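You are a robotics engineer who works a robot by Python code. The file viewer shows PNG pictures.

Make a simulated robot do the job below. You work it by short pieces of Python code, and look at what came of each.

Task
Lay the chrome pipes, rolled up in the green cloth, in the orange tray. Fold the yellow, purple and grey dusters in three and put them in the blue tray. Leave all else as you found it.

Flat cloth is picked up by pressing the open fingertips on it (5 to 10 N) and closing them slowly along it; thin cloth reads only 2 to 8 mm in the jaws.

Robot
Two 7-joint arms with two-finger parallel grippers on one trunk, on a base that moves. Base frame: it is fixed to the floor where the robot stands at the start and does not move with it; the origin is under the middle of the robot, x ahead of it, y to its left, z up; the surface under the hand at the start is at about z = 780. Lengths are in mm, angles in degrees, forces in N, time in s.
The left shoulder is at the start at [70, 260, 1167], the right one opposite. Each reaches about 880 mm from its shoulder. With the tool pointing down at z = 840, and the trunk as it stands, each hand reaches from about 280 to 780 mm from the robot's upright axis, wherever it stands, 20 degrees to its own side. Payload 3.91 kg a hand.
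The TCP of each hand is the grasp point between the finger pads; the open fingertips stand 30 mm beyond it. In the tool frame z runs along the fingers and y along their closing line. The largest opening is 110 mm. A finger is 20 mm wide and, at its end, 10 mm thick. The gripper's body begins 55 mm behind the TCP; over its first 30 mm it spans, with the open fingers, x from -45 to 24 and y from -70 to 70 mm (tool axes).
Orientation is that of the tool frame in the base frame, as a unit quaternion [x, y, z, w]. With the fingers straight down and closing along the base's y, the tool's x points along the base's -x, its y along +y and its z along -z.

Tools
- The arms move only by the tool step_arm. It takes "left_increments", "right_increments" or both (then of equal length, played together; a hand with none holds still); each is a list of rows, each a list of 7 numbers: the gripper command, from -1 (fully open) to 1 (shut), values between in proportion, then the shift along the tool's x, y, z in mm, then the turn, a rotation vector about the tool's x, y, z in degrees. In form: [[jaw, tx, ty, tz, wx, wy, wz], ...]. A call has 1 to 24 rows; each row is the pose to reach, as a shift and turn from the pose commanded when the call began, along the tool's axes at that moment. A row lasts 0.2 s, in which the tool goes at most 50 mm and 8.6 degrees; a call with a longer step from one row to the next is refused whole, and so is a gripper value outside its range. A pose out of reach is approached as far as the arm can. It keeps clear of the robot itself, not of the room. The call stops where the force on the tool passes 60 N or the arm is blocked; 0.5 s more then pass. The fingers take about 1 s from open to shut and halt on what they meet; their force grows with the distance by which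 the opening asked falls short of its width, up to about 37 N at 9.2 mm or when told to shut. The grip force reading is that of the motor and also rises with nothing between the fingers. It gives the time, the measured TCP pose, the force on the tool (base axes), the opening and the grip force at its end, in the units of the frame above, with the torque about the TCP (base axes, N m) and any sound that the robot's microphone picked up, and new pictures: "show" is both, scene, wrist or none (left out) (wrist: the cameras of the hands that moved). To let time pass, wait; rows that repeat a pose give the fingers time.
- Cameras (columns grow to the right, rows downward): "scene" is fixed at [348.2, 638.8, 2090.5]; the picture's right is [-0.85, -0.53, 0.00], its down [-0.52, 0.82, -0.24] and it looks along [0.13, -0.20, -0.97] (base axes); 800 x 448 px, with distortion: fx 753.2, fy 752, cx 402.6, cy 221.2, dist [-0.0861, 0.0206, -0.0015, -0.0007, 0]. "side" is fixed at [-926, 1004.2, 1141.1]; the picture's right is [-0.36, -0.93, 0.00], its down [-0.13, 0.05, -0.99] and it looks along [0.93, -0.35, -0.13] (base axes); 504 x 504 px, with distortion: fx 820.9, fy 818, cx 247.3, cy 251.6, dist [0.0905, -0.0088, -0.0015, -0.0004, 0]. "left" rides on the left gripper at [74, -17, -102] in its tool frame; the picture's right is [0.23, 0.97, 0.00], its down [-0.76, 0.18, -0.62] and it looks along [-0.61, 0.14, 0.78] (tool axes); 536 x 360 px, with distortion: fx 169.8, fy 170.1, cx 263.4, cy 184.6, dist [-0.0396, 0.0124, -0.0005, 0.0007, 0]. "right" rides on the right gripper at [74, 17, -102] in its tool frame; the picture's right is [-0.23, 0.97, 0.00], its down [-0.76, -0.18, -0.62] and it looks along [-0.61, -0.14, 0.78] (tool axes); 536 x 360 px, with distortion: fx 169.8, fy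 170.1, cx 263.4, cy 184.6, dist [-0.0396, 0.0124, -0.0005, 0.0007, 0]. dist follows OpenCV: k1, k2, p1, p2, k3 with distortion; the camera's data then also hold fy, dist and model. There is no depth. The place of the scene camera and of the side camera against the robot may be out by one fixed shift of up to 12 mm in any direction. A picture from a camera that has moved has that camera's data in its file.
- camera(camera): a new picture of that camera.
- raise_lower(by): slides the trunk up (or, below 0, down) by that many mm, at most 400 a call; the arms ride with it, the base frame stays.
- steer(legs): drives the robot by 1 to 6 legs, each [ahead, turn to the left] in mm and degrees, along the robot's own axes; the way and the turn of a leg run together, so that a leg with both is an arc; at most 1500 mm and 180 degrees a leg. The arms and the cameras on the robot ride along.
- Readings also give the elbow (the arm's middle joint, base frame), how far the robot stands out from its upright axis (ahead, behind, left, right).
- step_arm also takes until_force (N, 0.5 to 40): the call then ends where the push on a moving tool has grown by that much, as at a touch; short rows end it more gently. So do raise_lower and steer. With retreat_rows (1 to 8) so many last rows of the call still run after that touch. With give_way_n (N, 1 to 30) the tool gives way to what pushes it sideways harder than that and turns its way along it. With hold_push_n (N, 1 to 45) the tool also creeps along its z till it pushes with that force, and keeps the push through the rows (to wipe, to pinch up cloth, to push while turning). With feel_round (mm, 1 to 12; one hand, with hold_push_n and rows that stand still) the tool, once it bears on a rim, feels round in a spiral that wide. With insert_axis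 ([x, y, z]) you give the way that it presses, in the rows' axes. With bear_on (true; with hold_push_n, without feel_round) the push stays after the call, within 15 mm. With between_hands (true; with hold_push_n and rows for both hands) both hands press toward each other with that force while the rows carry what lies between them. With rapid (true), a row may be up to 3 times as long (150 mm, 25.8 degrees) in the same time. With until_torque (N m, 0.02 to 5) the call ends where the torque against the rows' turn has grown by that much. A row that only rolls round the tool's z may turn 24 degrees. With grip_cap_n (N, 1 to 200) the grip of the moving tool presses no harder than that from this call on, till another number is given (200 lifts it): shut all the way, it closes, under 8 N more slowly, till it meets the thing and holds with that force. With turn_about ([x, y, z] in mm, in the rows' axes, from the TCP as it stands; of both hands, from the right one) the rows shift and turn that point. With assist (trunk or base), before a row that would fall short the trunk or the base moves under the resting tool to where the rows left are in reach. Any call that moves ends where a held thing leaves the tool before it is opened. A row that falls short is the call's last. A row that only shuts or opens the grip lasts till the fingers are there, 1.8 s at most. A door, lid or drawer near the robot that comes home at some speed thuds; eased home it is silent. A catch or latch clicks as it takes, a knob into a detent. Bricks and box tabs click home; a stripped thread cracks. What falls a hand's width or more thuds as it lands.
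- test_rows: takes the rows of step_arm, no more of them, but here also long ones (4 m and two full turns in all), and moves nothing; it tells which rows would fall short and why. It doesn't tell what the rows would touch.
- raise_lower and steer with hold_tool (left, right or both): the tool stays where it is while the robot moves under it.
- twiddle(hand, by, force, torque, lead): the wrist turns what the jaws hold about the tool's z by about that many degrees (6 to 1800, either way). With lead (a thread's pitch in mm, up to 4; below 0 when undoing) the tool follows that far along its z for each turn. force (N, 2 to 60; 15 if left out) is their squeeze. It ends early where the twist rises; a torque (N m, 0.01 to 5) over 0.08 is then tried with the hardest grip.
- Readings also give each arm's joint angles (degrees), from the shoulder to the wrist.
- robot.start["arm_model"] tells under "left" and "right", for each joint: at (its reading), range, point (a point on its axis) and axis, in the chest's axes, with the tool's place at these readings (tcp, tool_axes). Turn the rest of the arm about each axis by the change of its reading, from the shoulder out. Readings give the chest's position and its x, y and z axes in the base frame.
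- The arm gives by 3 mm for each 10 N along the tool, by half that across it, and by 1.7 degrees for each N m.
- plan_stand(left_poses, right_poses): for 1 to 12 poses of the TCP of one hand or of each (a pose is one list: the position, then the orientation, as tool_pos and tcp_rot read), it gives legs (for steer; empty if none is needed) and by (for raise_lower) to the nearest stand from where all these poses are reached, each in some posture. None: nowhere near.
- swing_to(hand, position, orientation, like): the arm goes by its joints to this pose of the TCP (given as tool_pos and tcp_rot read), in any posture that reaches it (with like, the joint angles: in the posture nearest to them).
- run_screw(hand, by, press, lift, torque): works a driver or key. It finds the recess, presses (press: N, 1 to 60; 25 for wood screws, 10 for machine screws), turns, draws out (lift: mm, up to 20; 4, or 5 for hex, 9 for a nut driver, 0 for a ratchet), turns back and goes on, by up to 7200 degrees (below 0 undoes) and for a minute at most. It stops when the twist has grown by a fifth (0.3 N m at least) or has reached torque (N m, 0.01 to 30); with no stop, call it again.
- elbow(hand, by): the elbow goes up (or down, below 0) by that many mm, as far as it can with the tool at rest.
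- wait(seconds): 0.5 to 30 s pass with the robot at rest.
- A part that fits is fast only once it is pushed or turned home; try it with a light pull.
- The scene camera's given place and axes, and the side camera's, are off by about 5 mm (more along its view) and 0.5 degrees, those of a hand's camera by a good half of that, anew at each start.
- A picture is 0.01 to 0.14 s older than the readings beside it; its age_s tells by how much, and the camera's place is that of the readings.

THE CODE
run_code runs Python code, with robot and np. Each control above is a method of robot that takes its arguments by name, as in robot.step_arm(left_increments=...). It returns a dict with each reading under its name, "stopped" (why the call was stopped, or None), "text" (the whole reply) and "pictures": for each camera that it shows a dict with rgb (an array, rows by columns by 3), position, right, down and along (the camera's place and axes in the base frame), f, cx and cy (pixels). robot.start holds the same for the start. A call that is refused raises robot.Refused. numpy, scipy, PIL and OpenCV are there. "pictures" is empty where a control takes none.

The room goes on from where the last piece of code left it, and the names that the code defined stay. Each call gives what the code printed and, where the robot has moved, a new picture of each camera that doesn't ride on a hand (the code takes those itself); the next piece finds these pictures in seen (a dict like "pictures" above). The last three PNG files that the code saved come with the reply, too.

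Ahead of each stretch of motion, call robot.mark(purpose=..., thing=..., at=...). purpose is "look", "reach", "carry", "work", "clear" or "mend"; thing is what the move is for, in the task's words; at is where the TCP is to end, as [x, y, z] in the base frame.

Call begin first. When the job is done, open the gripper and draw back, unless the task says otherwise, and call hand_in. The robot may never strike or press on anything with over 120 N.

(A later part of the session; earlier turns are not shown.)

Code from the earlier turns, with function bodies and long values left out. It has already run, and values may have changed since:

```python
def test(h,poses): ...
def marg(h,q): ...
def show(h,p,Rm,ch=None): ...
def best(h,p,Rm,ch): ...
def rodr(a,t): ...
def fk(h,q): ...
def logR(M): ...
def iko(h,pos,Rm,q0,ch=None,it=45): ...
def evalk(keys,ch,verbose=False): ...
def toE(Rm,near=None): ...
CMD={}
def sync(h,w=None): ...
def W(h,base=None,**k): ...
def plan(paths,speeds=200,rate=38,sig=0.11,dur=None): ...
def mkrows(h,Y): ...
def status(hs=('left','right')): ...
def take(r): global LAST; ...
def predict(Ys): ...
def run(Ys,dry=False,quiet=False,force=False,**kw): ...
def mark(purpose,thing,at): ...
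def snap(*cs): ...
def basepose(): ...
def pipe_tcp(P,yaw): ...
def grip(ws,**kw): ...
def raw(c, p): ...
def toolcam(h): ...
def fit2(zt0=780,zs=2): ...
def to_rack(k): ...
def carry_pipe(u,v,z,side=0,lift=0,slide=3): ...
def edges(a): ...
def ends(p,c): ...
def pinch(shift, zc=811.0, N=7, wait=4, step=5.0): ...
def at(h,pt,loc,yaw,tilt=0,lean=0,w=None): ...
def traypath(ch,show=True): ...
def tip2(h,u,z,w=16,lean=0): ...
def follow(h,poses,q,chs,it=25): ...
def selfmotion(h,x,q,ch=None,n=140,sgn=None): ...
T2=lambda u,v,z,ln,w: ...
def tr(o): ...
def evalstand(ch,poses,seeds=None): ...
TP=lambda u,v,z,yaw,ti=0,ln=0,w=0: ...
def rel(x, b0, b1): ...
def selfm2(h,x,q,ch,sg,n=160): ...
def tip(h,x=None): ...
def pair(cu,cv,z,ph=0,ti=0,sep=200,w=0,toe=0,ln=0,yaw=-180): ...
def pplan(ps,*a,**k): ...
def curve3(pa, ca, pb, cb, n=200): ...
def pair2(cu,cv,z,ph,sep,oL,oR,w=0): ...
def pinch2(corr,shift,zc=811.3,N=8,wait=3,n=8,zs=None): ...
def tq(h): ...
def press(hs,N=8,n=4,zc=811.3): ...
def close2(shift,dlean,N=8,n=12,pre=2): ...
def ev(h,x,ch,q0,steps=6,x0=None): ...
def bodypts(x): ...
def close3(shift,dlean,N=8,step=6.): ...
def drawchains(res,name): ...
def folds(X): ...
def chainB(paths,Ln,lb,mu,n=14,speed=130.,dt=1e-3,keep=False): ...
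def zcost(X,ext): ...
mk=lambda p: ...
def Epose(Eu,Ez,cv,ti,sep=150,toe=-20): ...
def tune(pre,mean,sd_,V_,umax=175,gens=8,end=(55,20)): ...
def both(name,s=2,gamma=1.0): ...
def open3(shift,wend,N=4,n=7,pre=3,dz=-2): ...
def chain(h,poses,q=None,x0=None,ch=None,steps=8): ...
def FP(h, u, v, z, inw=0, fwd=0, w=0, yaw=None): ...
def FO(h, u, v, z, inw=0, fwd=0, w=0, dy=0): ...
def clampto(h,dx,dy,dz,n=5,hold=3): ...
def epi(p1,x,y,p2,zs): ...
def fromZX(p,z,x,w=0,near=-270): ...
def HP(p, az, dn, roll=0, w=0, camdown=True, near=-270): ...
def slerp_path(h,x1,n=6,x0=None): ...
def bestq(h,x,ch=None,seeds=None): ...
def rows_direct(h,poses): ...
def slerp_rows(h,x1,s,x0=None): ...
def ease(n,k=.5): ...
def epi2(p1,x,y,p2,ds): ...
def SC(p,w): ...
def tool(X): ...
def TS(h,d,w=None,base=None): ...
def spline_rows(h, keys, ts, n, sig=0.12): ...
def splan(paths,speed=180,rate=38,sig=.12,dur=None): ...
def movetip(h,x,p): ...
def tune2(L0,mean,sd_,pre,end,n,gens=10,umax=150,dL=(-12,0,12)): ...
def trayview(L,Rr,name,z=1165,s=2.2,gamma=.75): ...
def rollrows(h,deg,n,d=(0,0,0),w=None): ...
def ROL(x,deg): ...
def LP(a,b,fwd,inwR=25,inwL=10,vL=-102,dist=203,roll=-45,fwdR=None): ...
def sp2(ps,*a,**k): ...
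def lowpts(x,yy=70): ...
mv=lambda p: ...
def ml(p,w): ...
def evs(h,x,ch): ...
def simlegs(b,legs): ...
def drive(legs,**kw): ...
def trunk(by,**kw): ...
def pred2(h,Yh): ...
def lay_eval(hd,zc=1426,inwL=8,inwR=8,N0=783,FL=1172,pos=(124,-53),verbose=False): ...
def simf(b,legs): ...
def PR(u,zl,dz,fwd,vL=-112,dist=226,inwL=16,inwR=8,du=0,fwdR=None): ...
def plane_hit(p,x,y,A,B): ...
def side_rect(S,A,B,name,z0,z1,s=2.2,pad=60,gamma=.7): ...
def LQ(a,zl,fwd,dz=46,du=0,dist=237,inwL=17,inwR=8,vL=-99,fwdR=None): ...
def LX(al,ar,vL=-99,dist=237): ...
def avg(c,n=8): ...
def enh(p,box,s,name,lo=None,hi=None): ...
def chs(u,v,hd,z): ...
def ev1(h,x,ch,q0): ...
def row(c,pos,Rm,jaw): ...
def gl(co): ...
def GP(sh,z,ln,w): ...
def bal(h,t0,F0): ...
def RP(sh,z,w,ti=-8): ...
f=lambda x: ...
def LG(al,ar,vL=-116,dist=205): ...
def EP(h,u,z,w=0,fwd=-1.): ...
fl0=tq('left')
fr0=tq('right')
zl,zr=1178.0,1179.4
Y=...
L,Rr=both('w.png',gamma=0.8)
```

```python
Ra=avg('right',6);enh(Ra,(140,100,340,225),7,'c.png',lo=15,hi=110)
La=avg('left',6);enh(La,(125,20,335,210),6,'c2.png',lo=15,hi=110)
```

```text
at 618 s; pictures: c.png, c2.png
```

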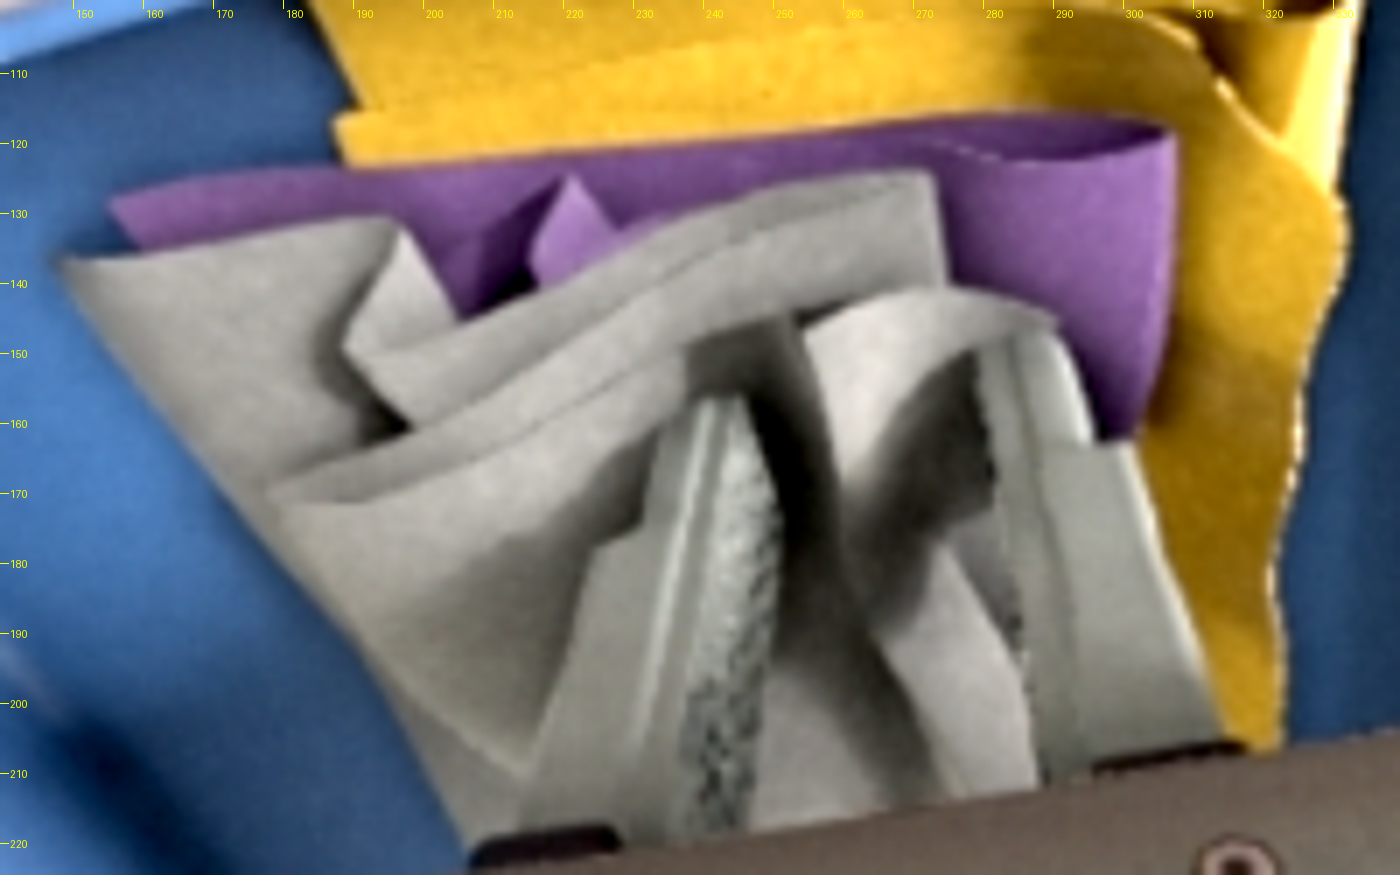

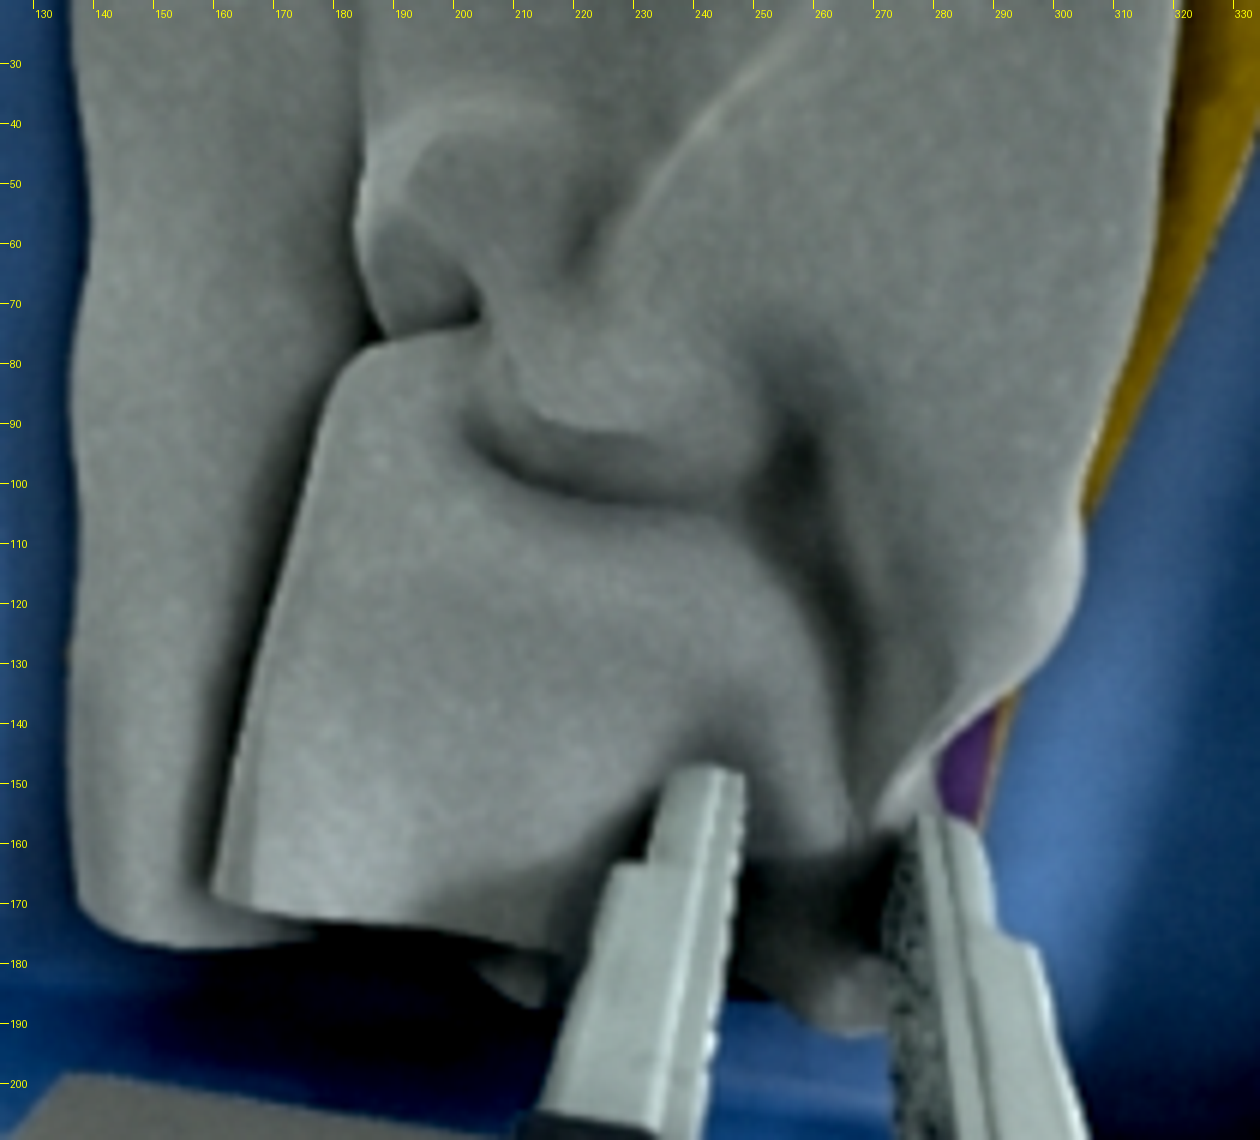

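```python
Yl=[EP('left',808.5,1178.3,32),EP('left',806.5,1178.5,40),EP('left',806,1179.5,42),EP('left',803,1186,44,0),EP('left',798,1202,44,3),EP('left',792,1224,44,7),EP('left',785,1246,44,11),EP('left',780,1258,44,13)]
Yr=[EP('right',815.5,1179.4,24),EP('right',812.5,1179.6,20),EP('right',812,1181.5,20),EP('right',809,1189,26,0),EP('right',804,1205,34,3),EP('right',798,1227,36,7),EP('right',790,1249,36,11),EP('right',785,1261,36,13)]
Y={'left':np.array(Yl),'right':np.array(Yr)}
print([lowpts(x) for x in Yl])
mark('clear','grey duster',Yl[-1])
run(Y)
L,Rr=both('w.png',gamma=0.8)
trayview(L,Rr,'t.png',z=1188)
```

```text
[array([ 880.,  -44., 1240.]), array([ 878.,  -44., 1240.]), array([ 877.,  -44., 1241.]), array([ 873.,  -44., 1249.]), array([ 725.,  -44., 1261.]), array([ 715.,  -44., 1278.]), array([ 704.,  -44., 1295.]), array([ 698.,  -44., 1304.])]
left at [ 772.44 -106.14 1285.6 ] [-269.65  -20.86  -12.93] w 44.7 gf 0.0 F [0.32 0.02 0.1 ] q [108, 0, -106, 66, -57, 18, -107] shelf (102, 'body')
right at [ 778.31 -320.75 1290.2 ] [-270.13    0.25  -12.79] w 34.3 gf 0.1 F [ 0.1  -0.02  0.4 ] q [115, 25, -116, 77, -71, 16, 52] shelf (115, 'body')
at 621 s; pictures: scene, side, w.png, t.png
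```

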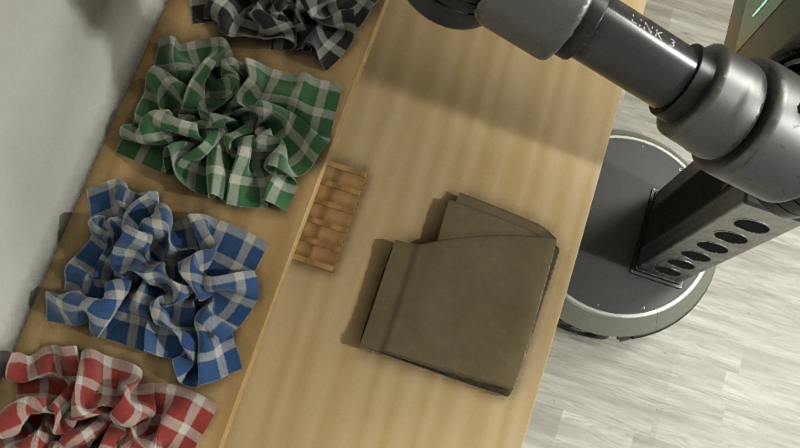

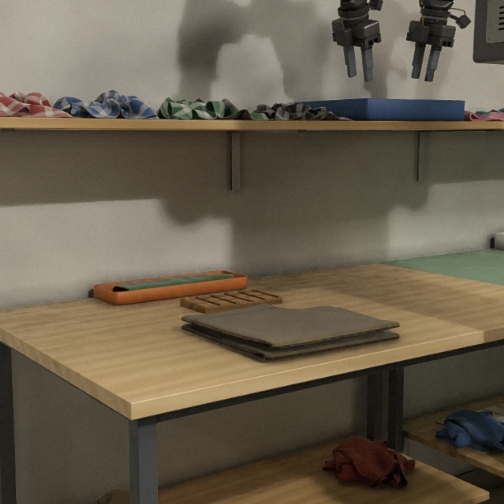

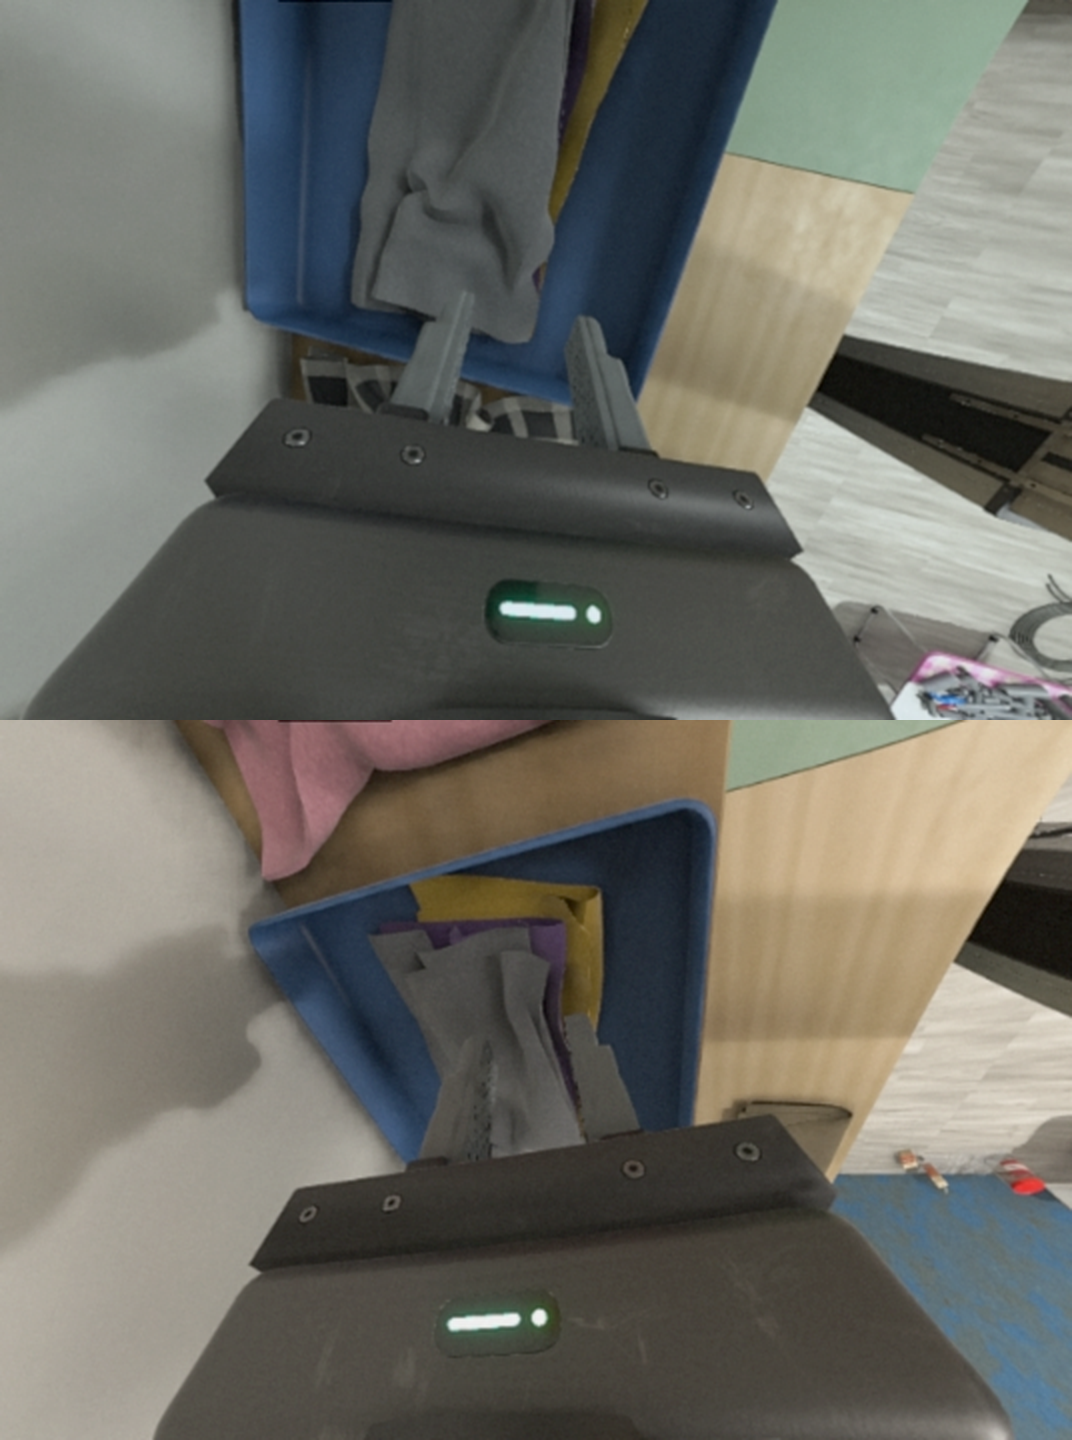

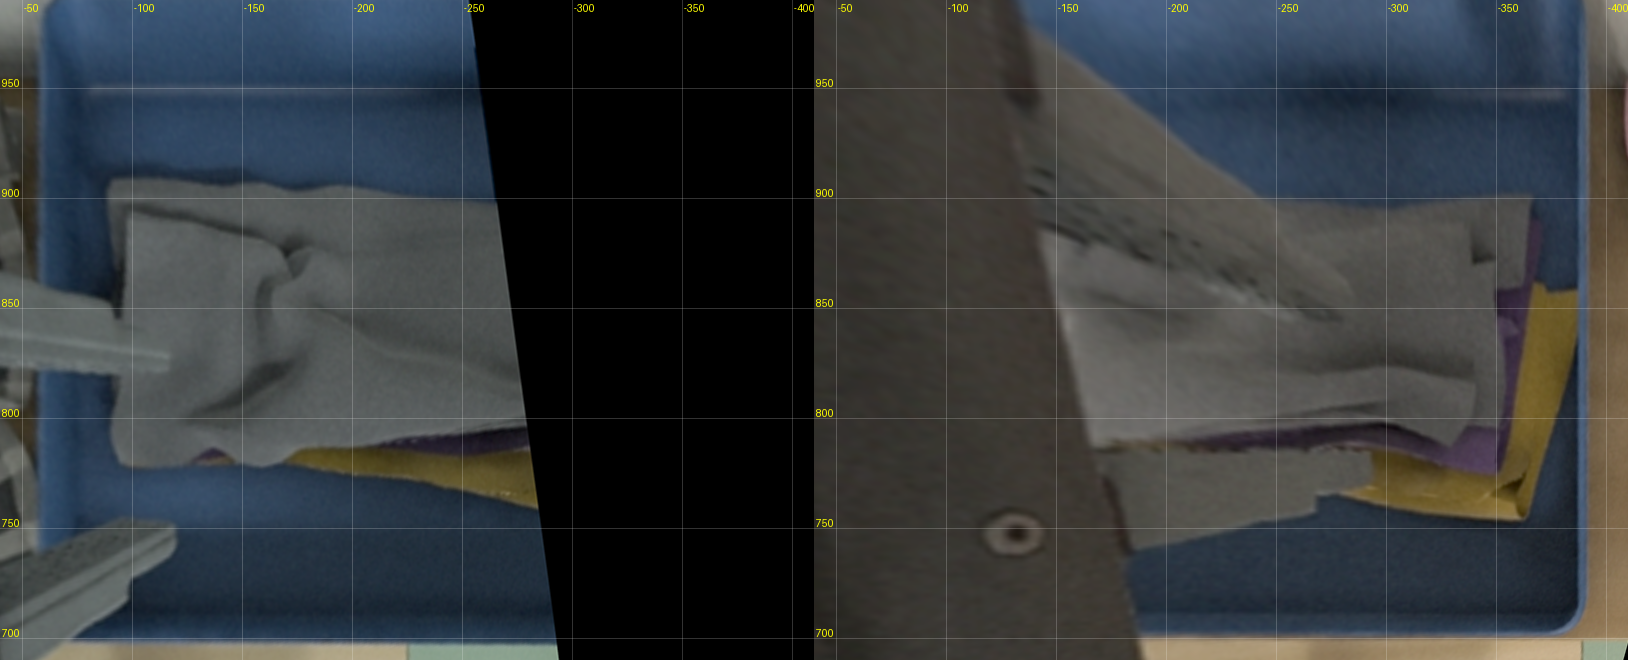

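```python
Ra=avg('right',6);enh(Ra,(170,75,320,220),8,'c.png',lo=15,hi=120)
La=avg('left',6);enh(La,(160,0,330,185),6,'c2.png',lo=15,hi=120)
Sa=avg('side',8);enh(Sa,(300,85,470,130),8,'c3.png',lo=10,hi=160)
```

```text
at 621 s; pictures: c.png, c2.png, c3.png
```

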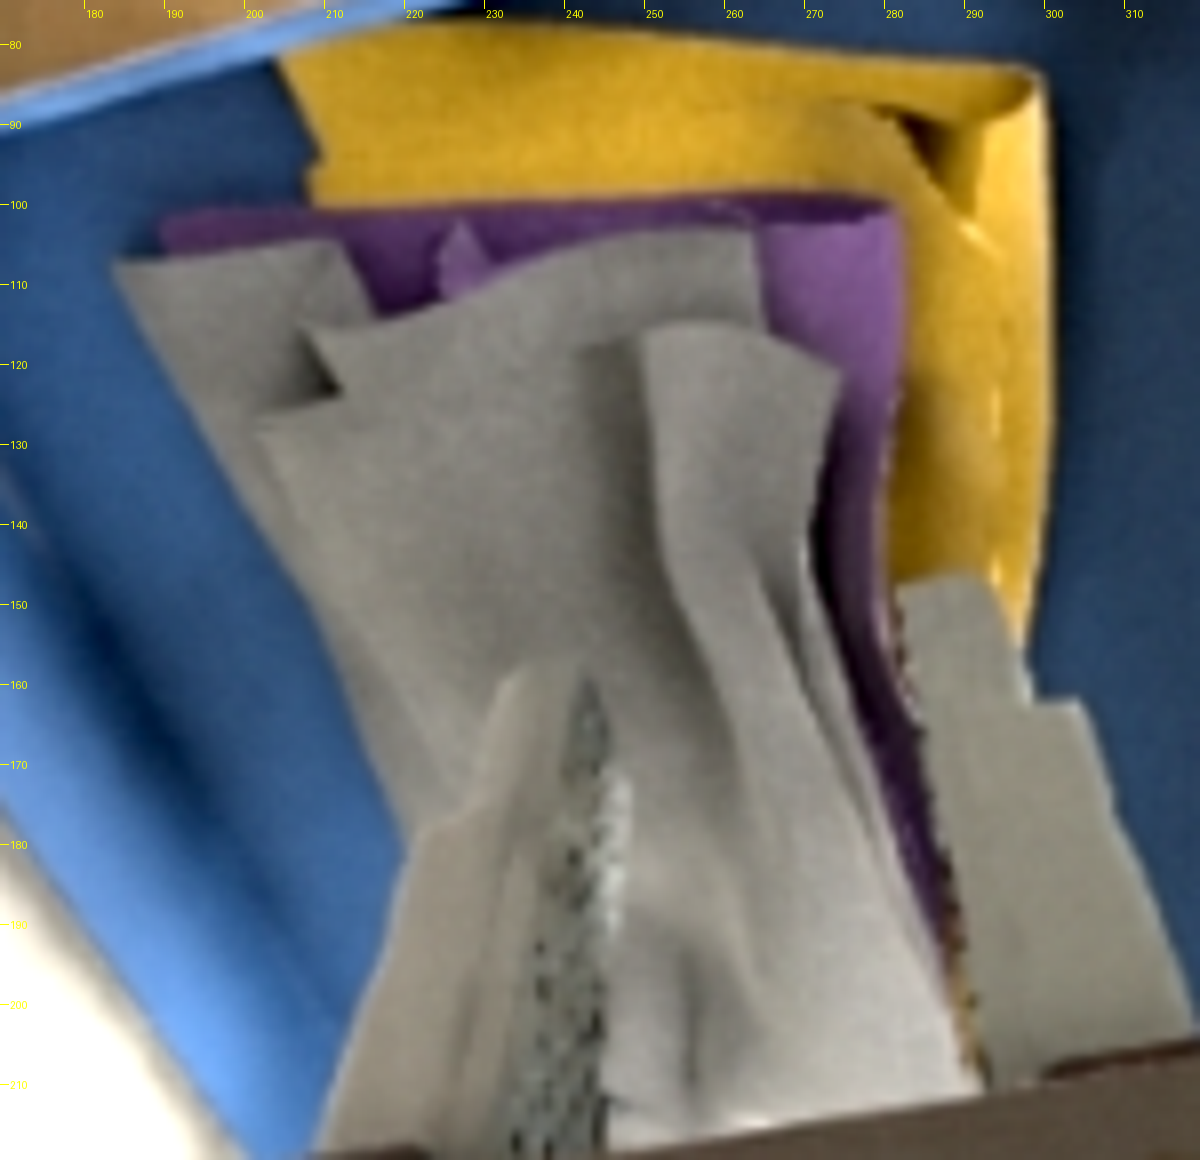

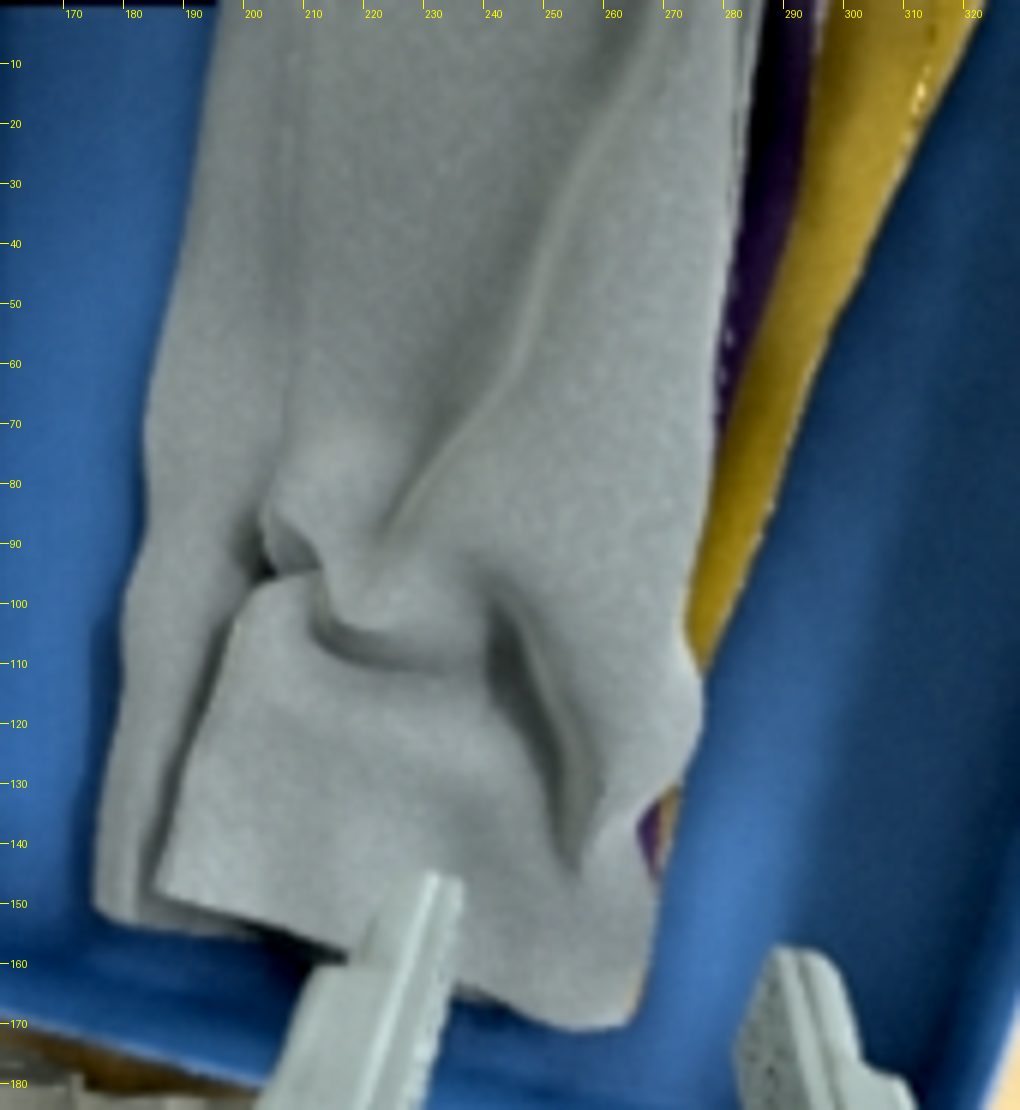

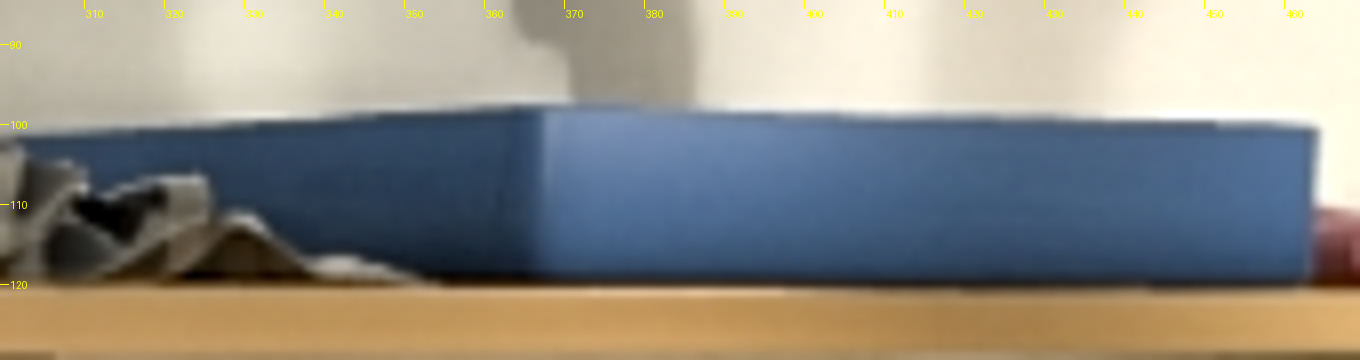

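```python
rp=[FO('right',835,-250,1222,3,15,w=8),FO('right',848,-238,1198,3,15,w=0),FO('right',851,-238,1187.5,3,15,w=0),FO('right',868,-238,1186.5,3,15,w=0)]
lp=[FO('left',722,-100,1290,27,25,w=44),FO('left',700,-95,1300,28,29,w=44)];lp+=[lp[-1],lp[-1]]
chain('right',rp+[FO('right',890,-238,1185,3,17)]);chain('left',lp[:2])
Y=splan({'left':lp,'right':rp},speed=[120,70,35,40],sig=.09)
run(Y,dry=True)
```

```text
right [ 835. -250. 1222.] [-270.    3.  -15.] m 20 23 q [110, 13, -122, 65, -61, 19, 54] elb [ 549. -381. 1541.] shelf (74, 'body')
   right [ 848. -238. 1198.] [-270.    3.  -15.] m 23 23 q [107, 10, -121, 59, -61, 19, 52] elb [ 558. -361. 1518.] shelf (50, 'body')
   right [ 851. -238. 1188.] [-270.    3.  -15.] m 23 23 q [105, 10, -121, 57, -61, 18, 51] elb [ 561. -359. 1509.] shelf (39, 'body')
   right [ 868. -238. 1186.] [-270.    3.  -15.] m 23 23 q [103, 7, -122, 48, -61, 22, 47] elb [ 565. -337. 1498.] shelf (38, 'body')
   right [ 890. -238. 1185.] [-270.    3.  -17.] m 23 23 q [101, 3, -123, 39, -61, 24, 43] elb [ 568. -316. 1483.] shelf (34, 'body')
   left [ 722. -100. 1290.] [-270.  -27.  -25.] m 25 36 q [114, 13, -106, 99, -47, -1, -95] elb [ 547.  256. 1571.] shelf (122, 'body')
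   left [ 700.  -95. 1300.] [-270.  -28.  -29.] m 36 37 q [116, 15, -105, 107, -47, -8, -92] elb [ 540.  270. 1581.] shelf (136, 'body')
 predict left 12 rows; shelf (103, 'body') (103, 'body') margin 25 end q [ 116.   15. -105.  107.  -47.   -8.  -92.]
 predict right 12 rows; shelf (38, 'body') (38, 'body') margin 20 end q [ 103.    7. -122.   48.  -61.   22.   47.]
  every row is in reach
at 621 s; pictures: scene, side
```

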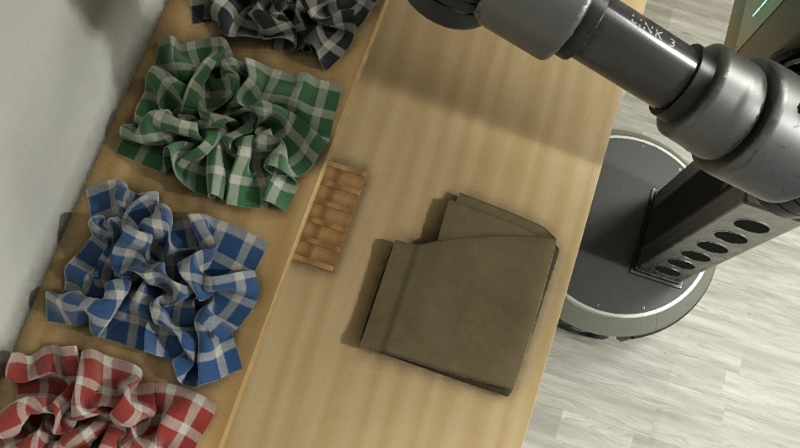

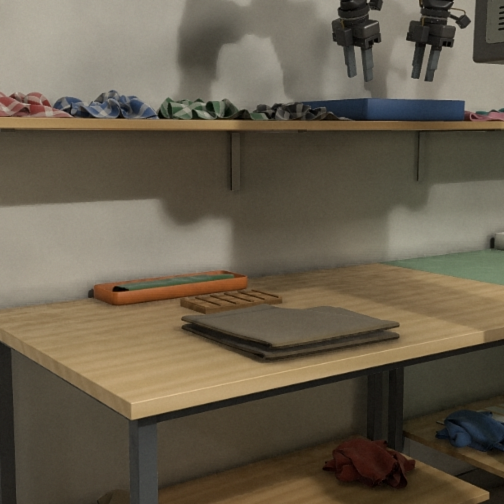

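```python
Y=splan({'left':lp[:2],'right':[FO('right',828,-258,1236,3,15,w=10),FO('right',846,-239,1214,3,15,w=0)]},speed=[120,70],sig=.09)
mark('work','grey duster',rp[-1])
run(Y)
La=avg('left',6);Ra=avg('right',6)
enh(La,(150,0,350,175),6,'c2.png',lo=15,hi=130)
enh(Ra,(170,0,370,220),5,'c.png',lo=15,hi=130)
trayview(La,Ra,'t.png',z=1190)
```

```text
left at [ 686.26  -82.63 1324.  ] [-269.43  -27.95  -28.87] w 44.7 gf 0.1 F [0.41 0.   0.  ] q [110, 16, -97, 106, -56, -10, -93] shelf (137, 'body')
right at [ 837.85 -240.92 1242.7 ] [-269.87    3.02  -14.87] w 0.0 gf 29.0 F [-0.2   0.46  0.9 ] q [107, 11, -117, 58, -65, 18, 49] shelf (66, 'body')
at 624 s; pictures: scene, side, c2.png, c.png, t.png
```

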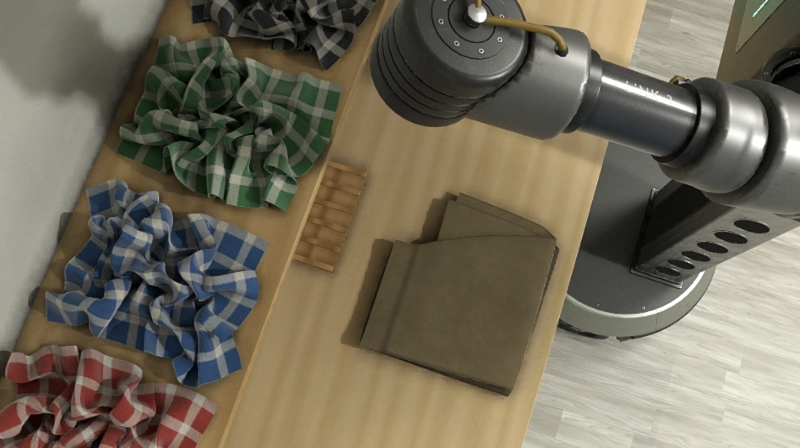

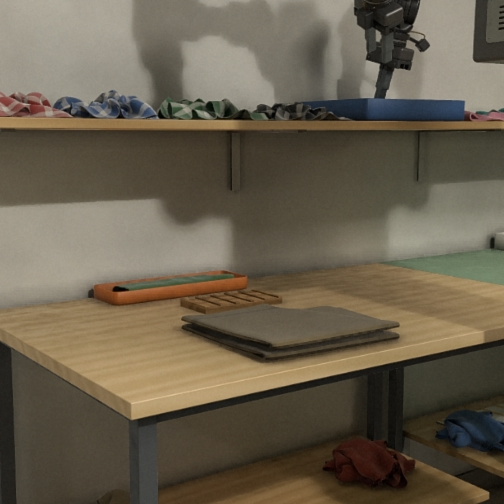

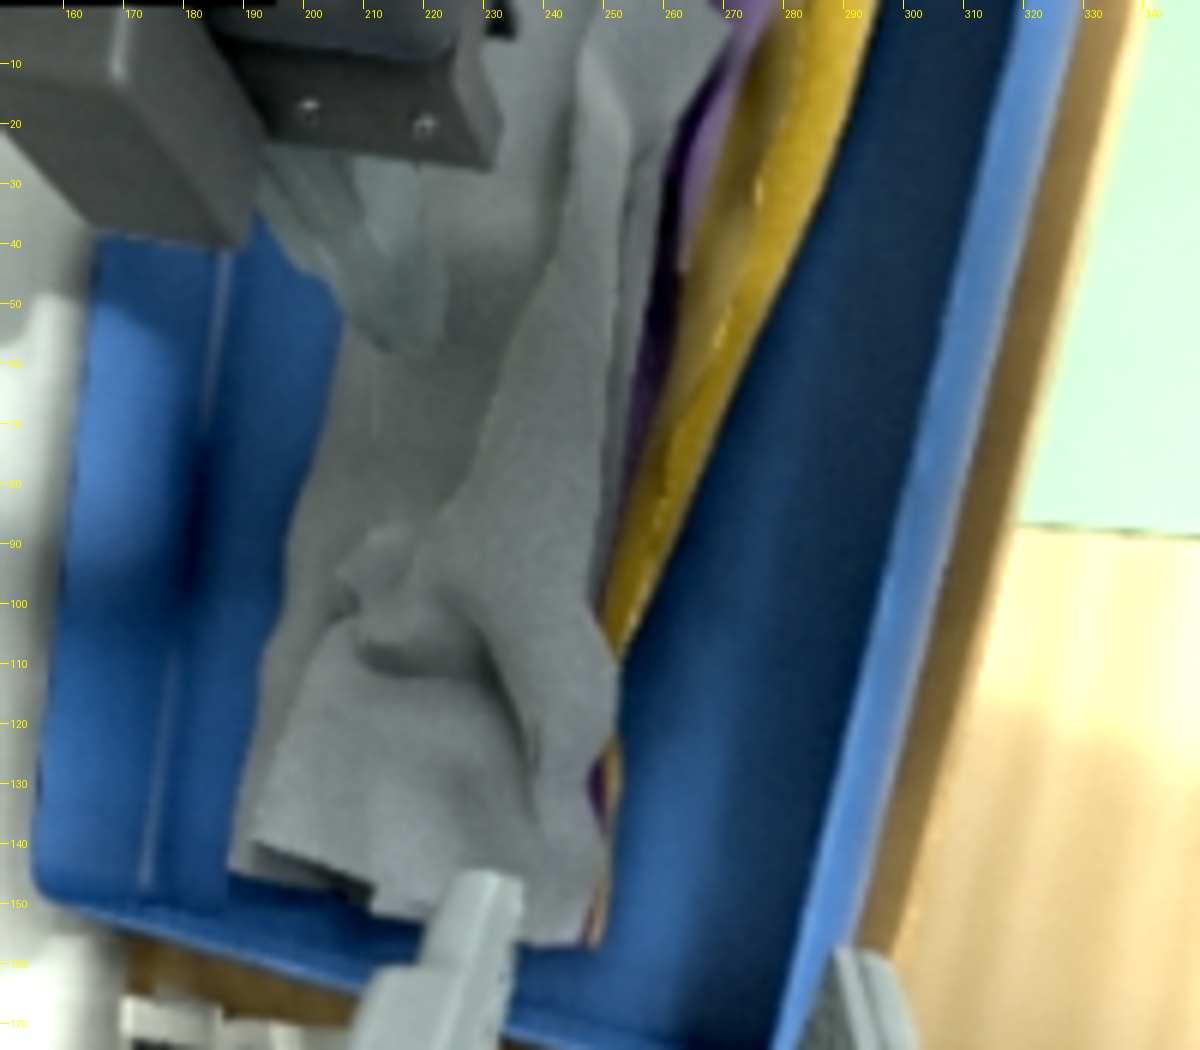

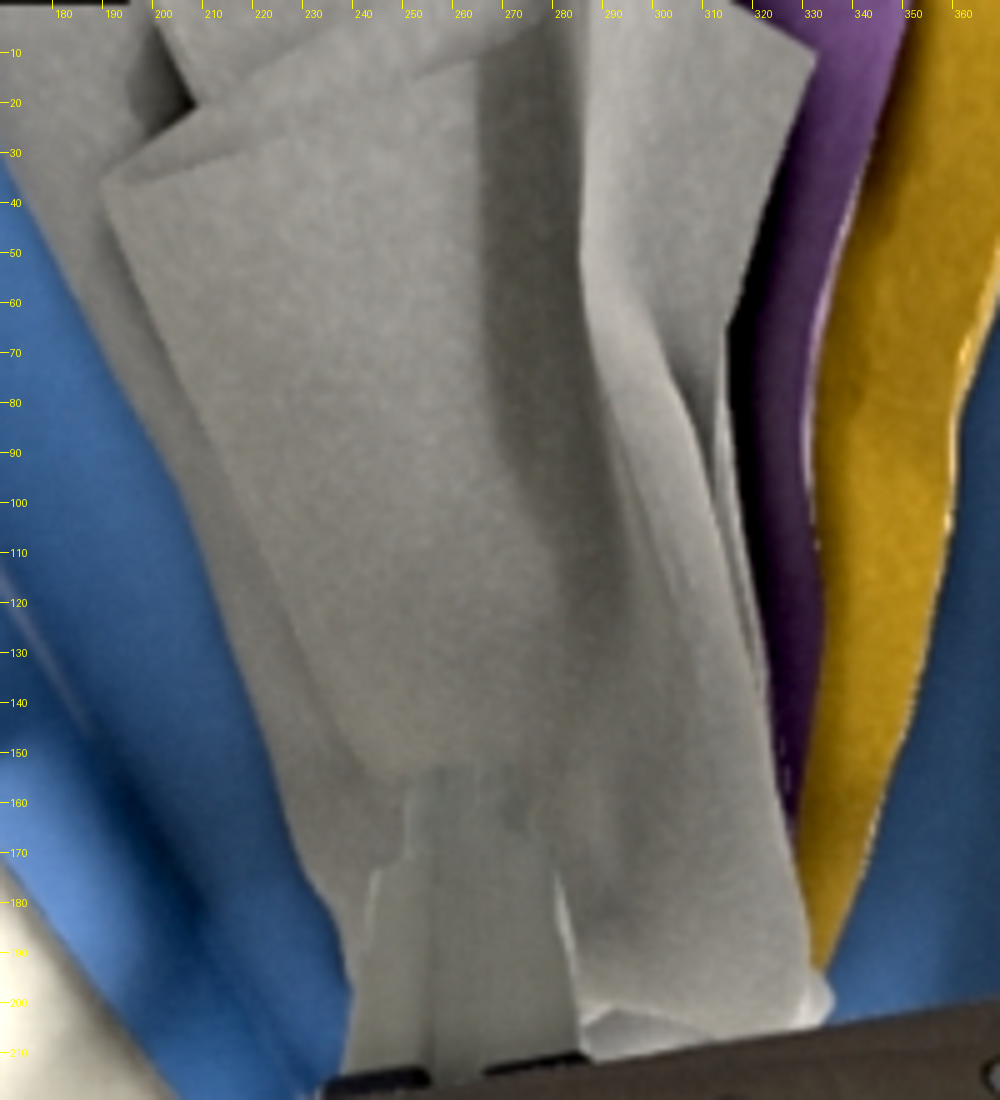

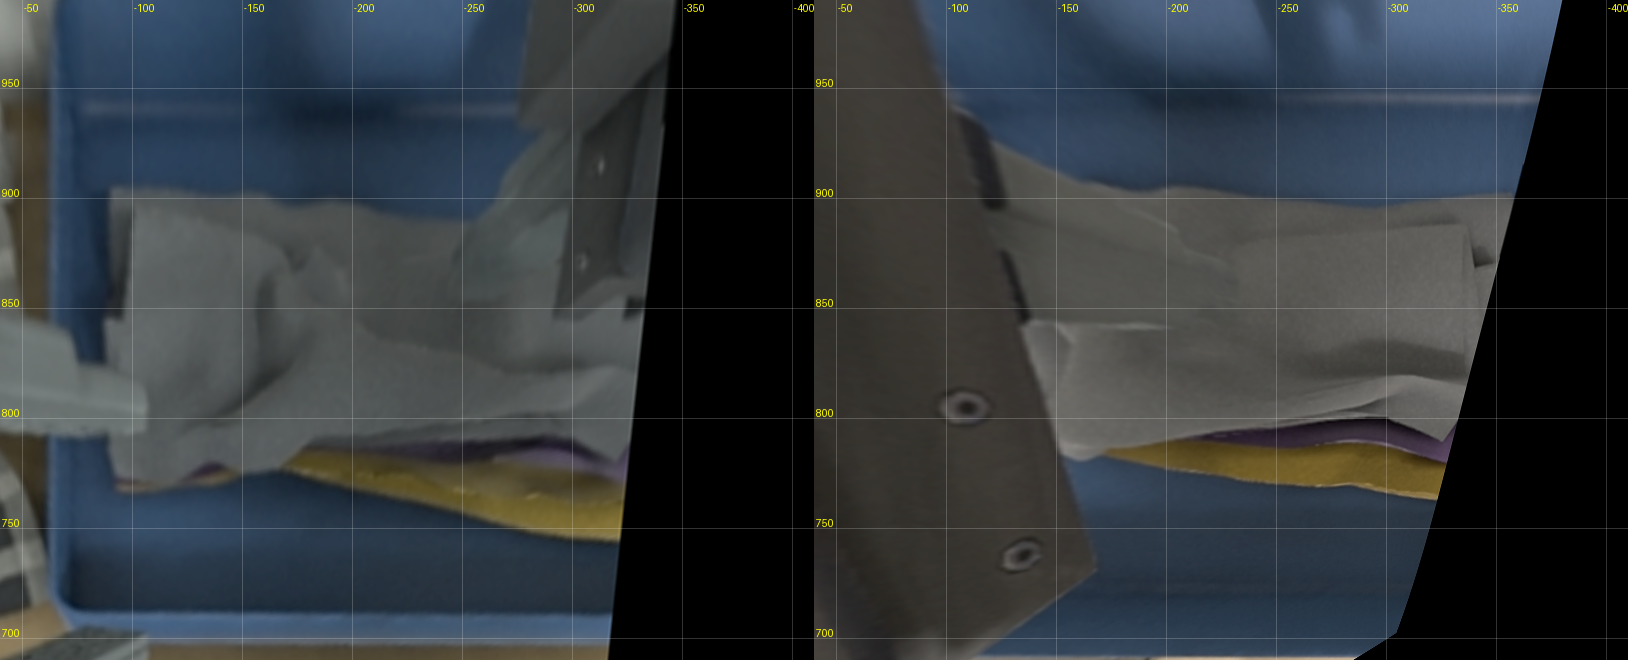

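```python
print(tip('right'), tip('left'))
print(rp)
```

```text
[ 846. -239. 1214.] [ 700.  -95. 1300.]
[array([ 827.25, -251.57, 1250.94, -270.  ,    3.  ,  -15.  ,    8.  ]), array([ 840.25, -239.57, 1226.94, -270.  ,    3.  ,  -15.  ,    0.  ]), array([ 843.25, -239.57, 1216.44, -270.  ,    3.  ,  -15.  ,    0.  ]), array([ 860.25, -239.57, 1215.44, -270.  ,    3.  ,  -15.  ,    0.  ])]
at 624 s; pictures: none, as the robot has not moved
```

```python
L,Rr=both('b.png',gamma=.75)
trayview(L,Rr,'t.png',z=1185)
print(CMD)
```

```text
{'left': array([ 687.16,  -80.92, 1323.17, -270.  ,  -28.  ,  -29.  ,   44.  ]), 'right': array([ 838.25, -240.57, 1242.94, -270.  ,    3.  ,  -15.  ,    0.  ])}
at 624 s; pictures: b.png, t.png
```

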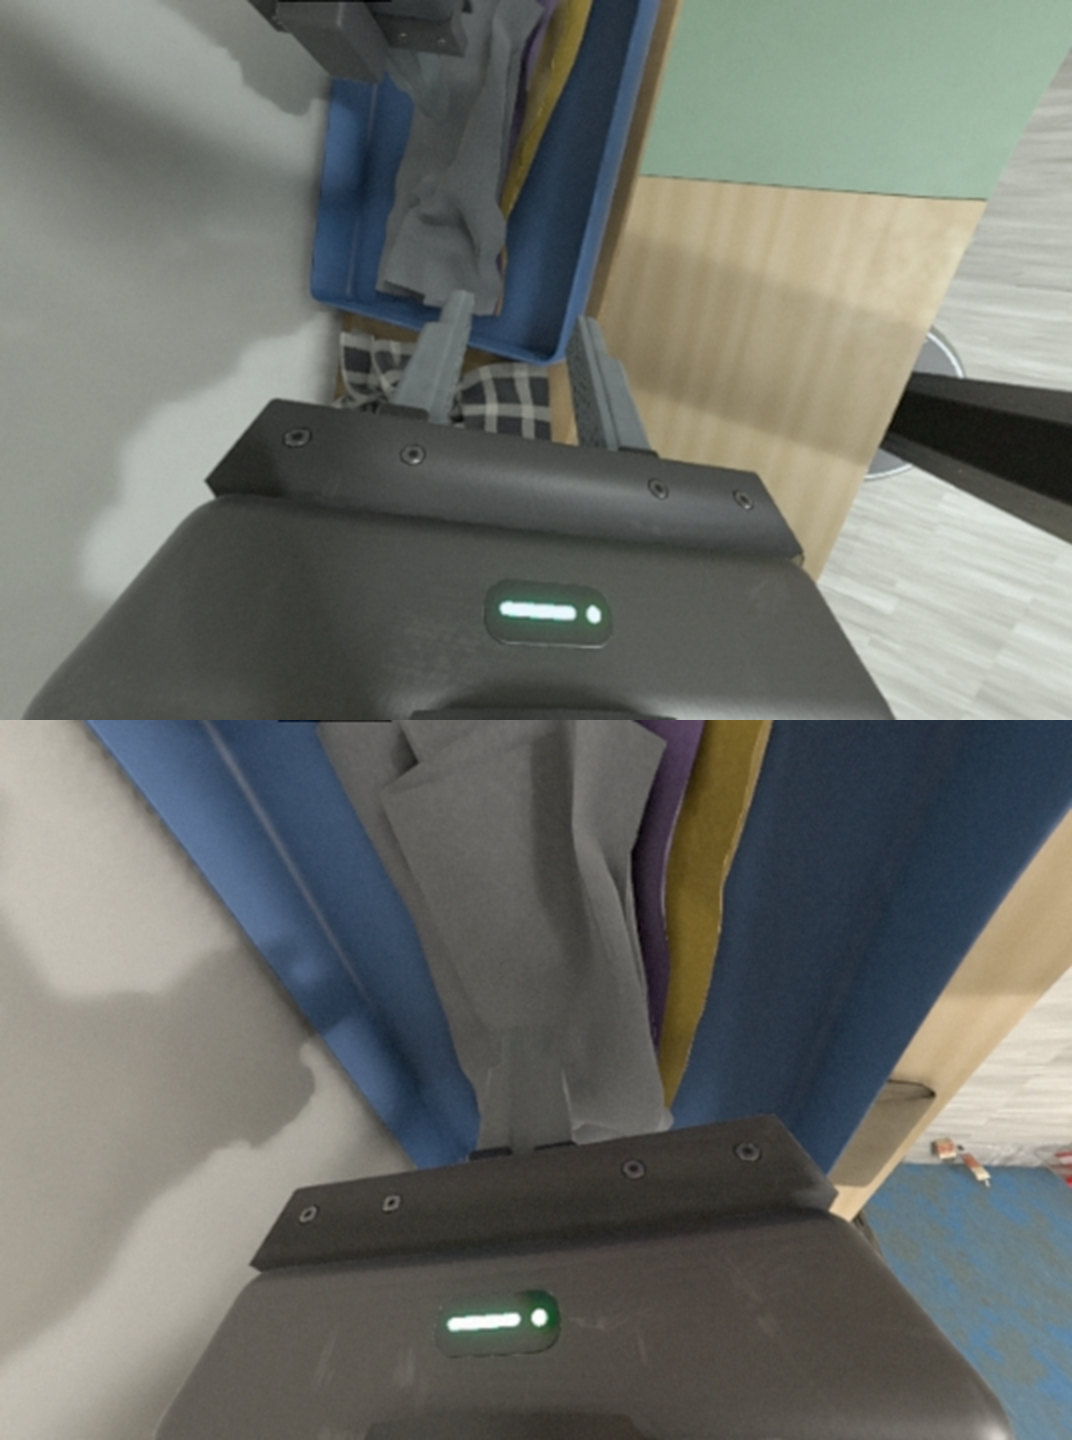

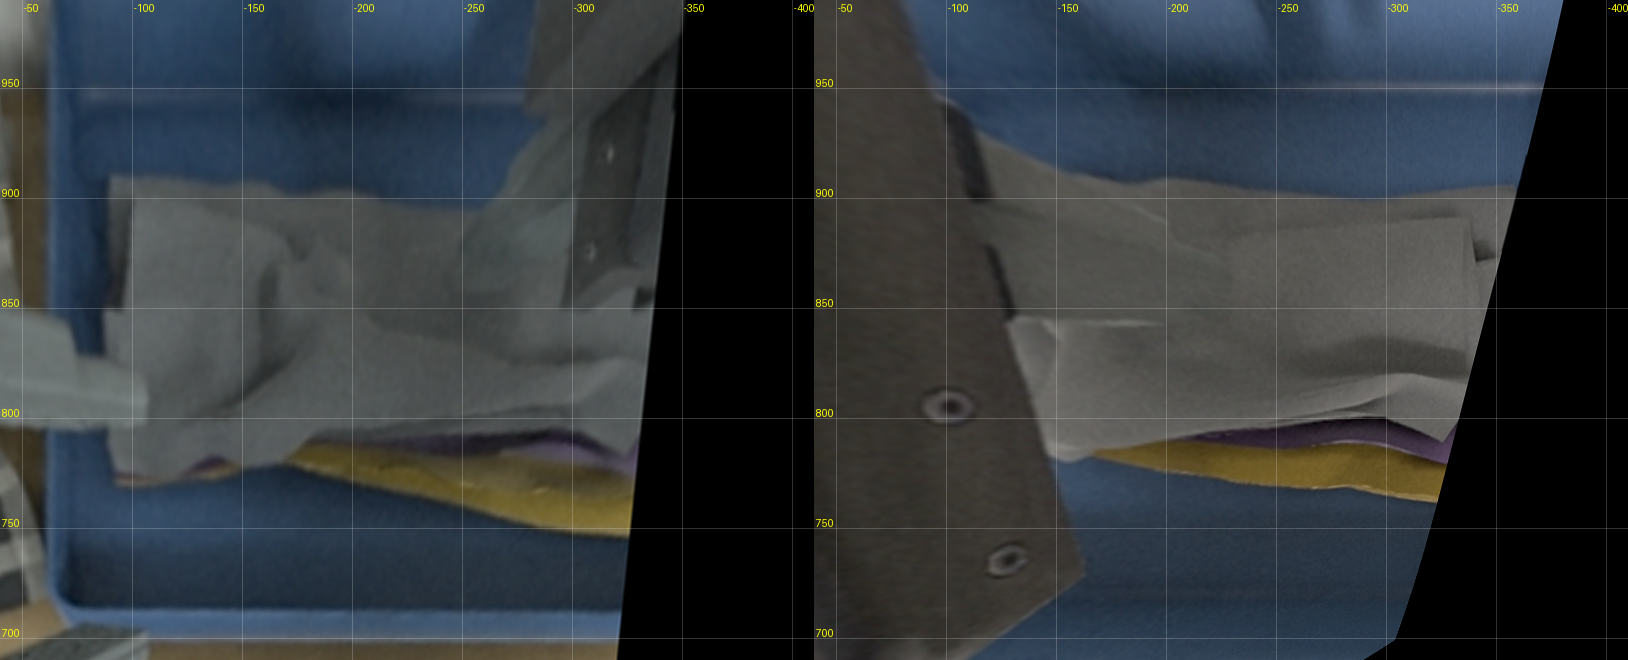

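```python
mark('work','grey duster',rp[3])
Y=splan({'right':rp[1:]},speed=[60,30,25])
r=run(Y,until_force=8)
print(tip('right'))
L,Rr=both('b.png',gamma=.75)
trayview(L,Rr,'t.png',z=1185)
```

```text
right at [ 860.18 -238.94 1214.8 ] [-269.8     3.01  -14.86] w 0.0 gf 28.9 F [-0.1   0.44  0.8 ] q [102, 6, -120, 46, -63, 21, 44] shelf (38, 'body')
[ 868.  -238.  1186.5]
at 626 s; pictures: scene, side, b.png, t.png
```

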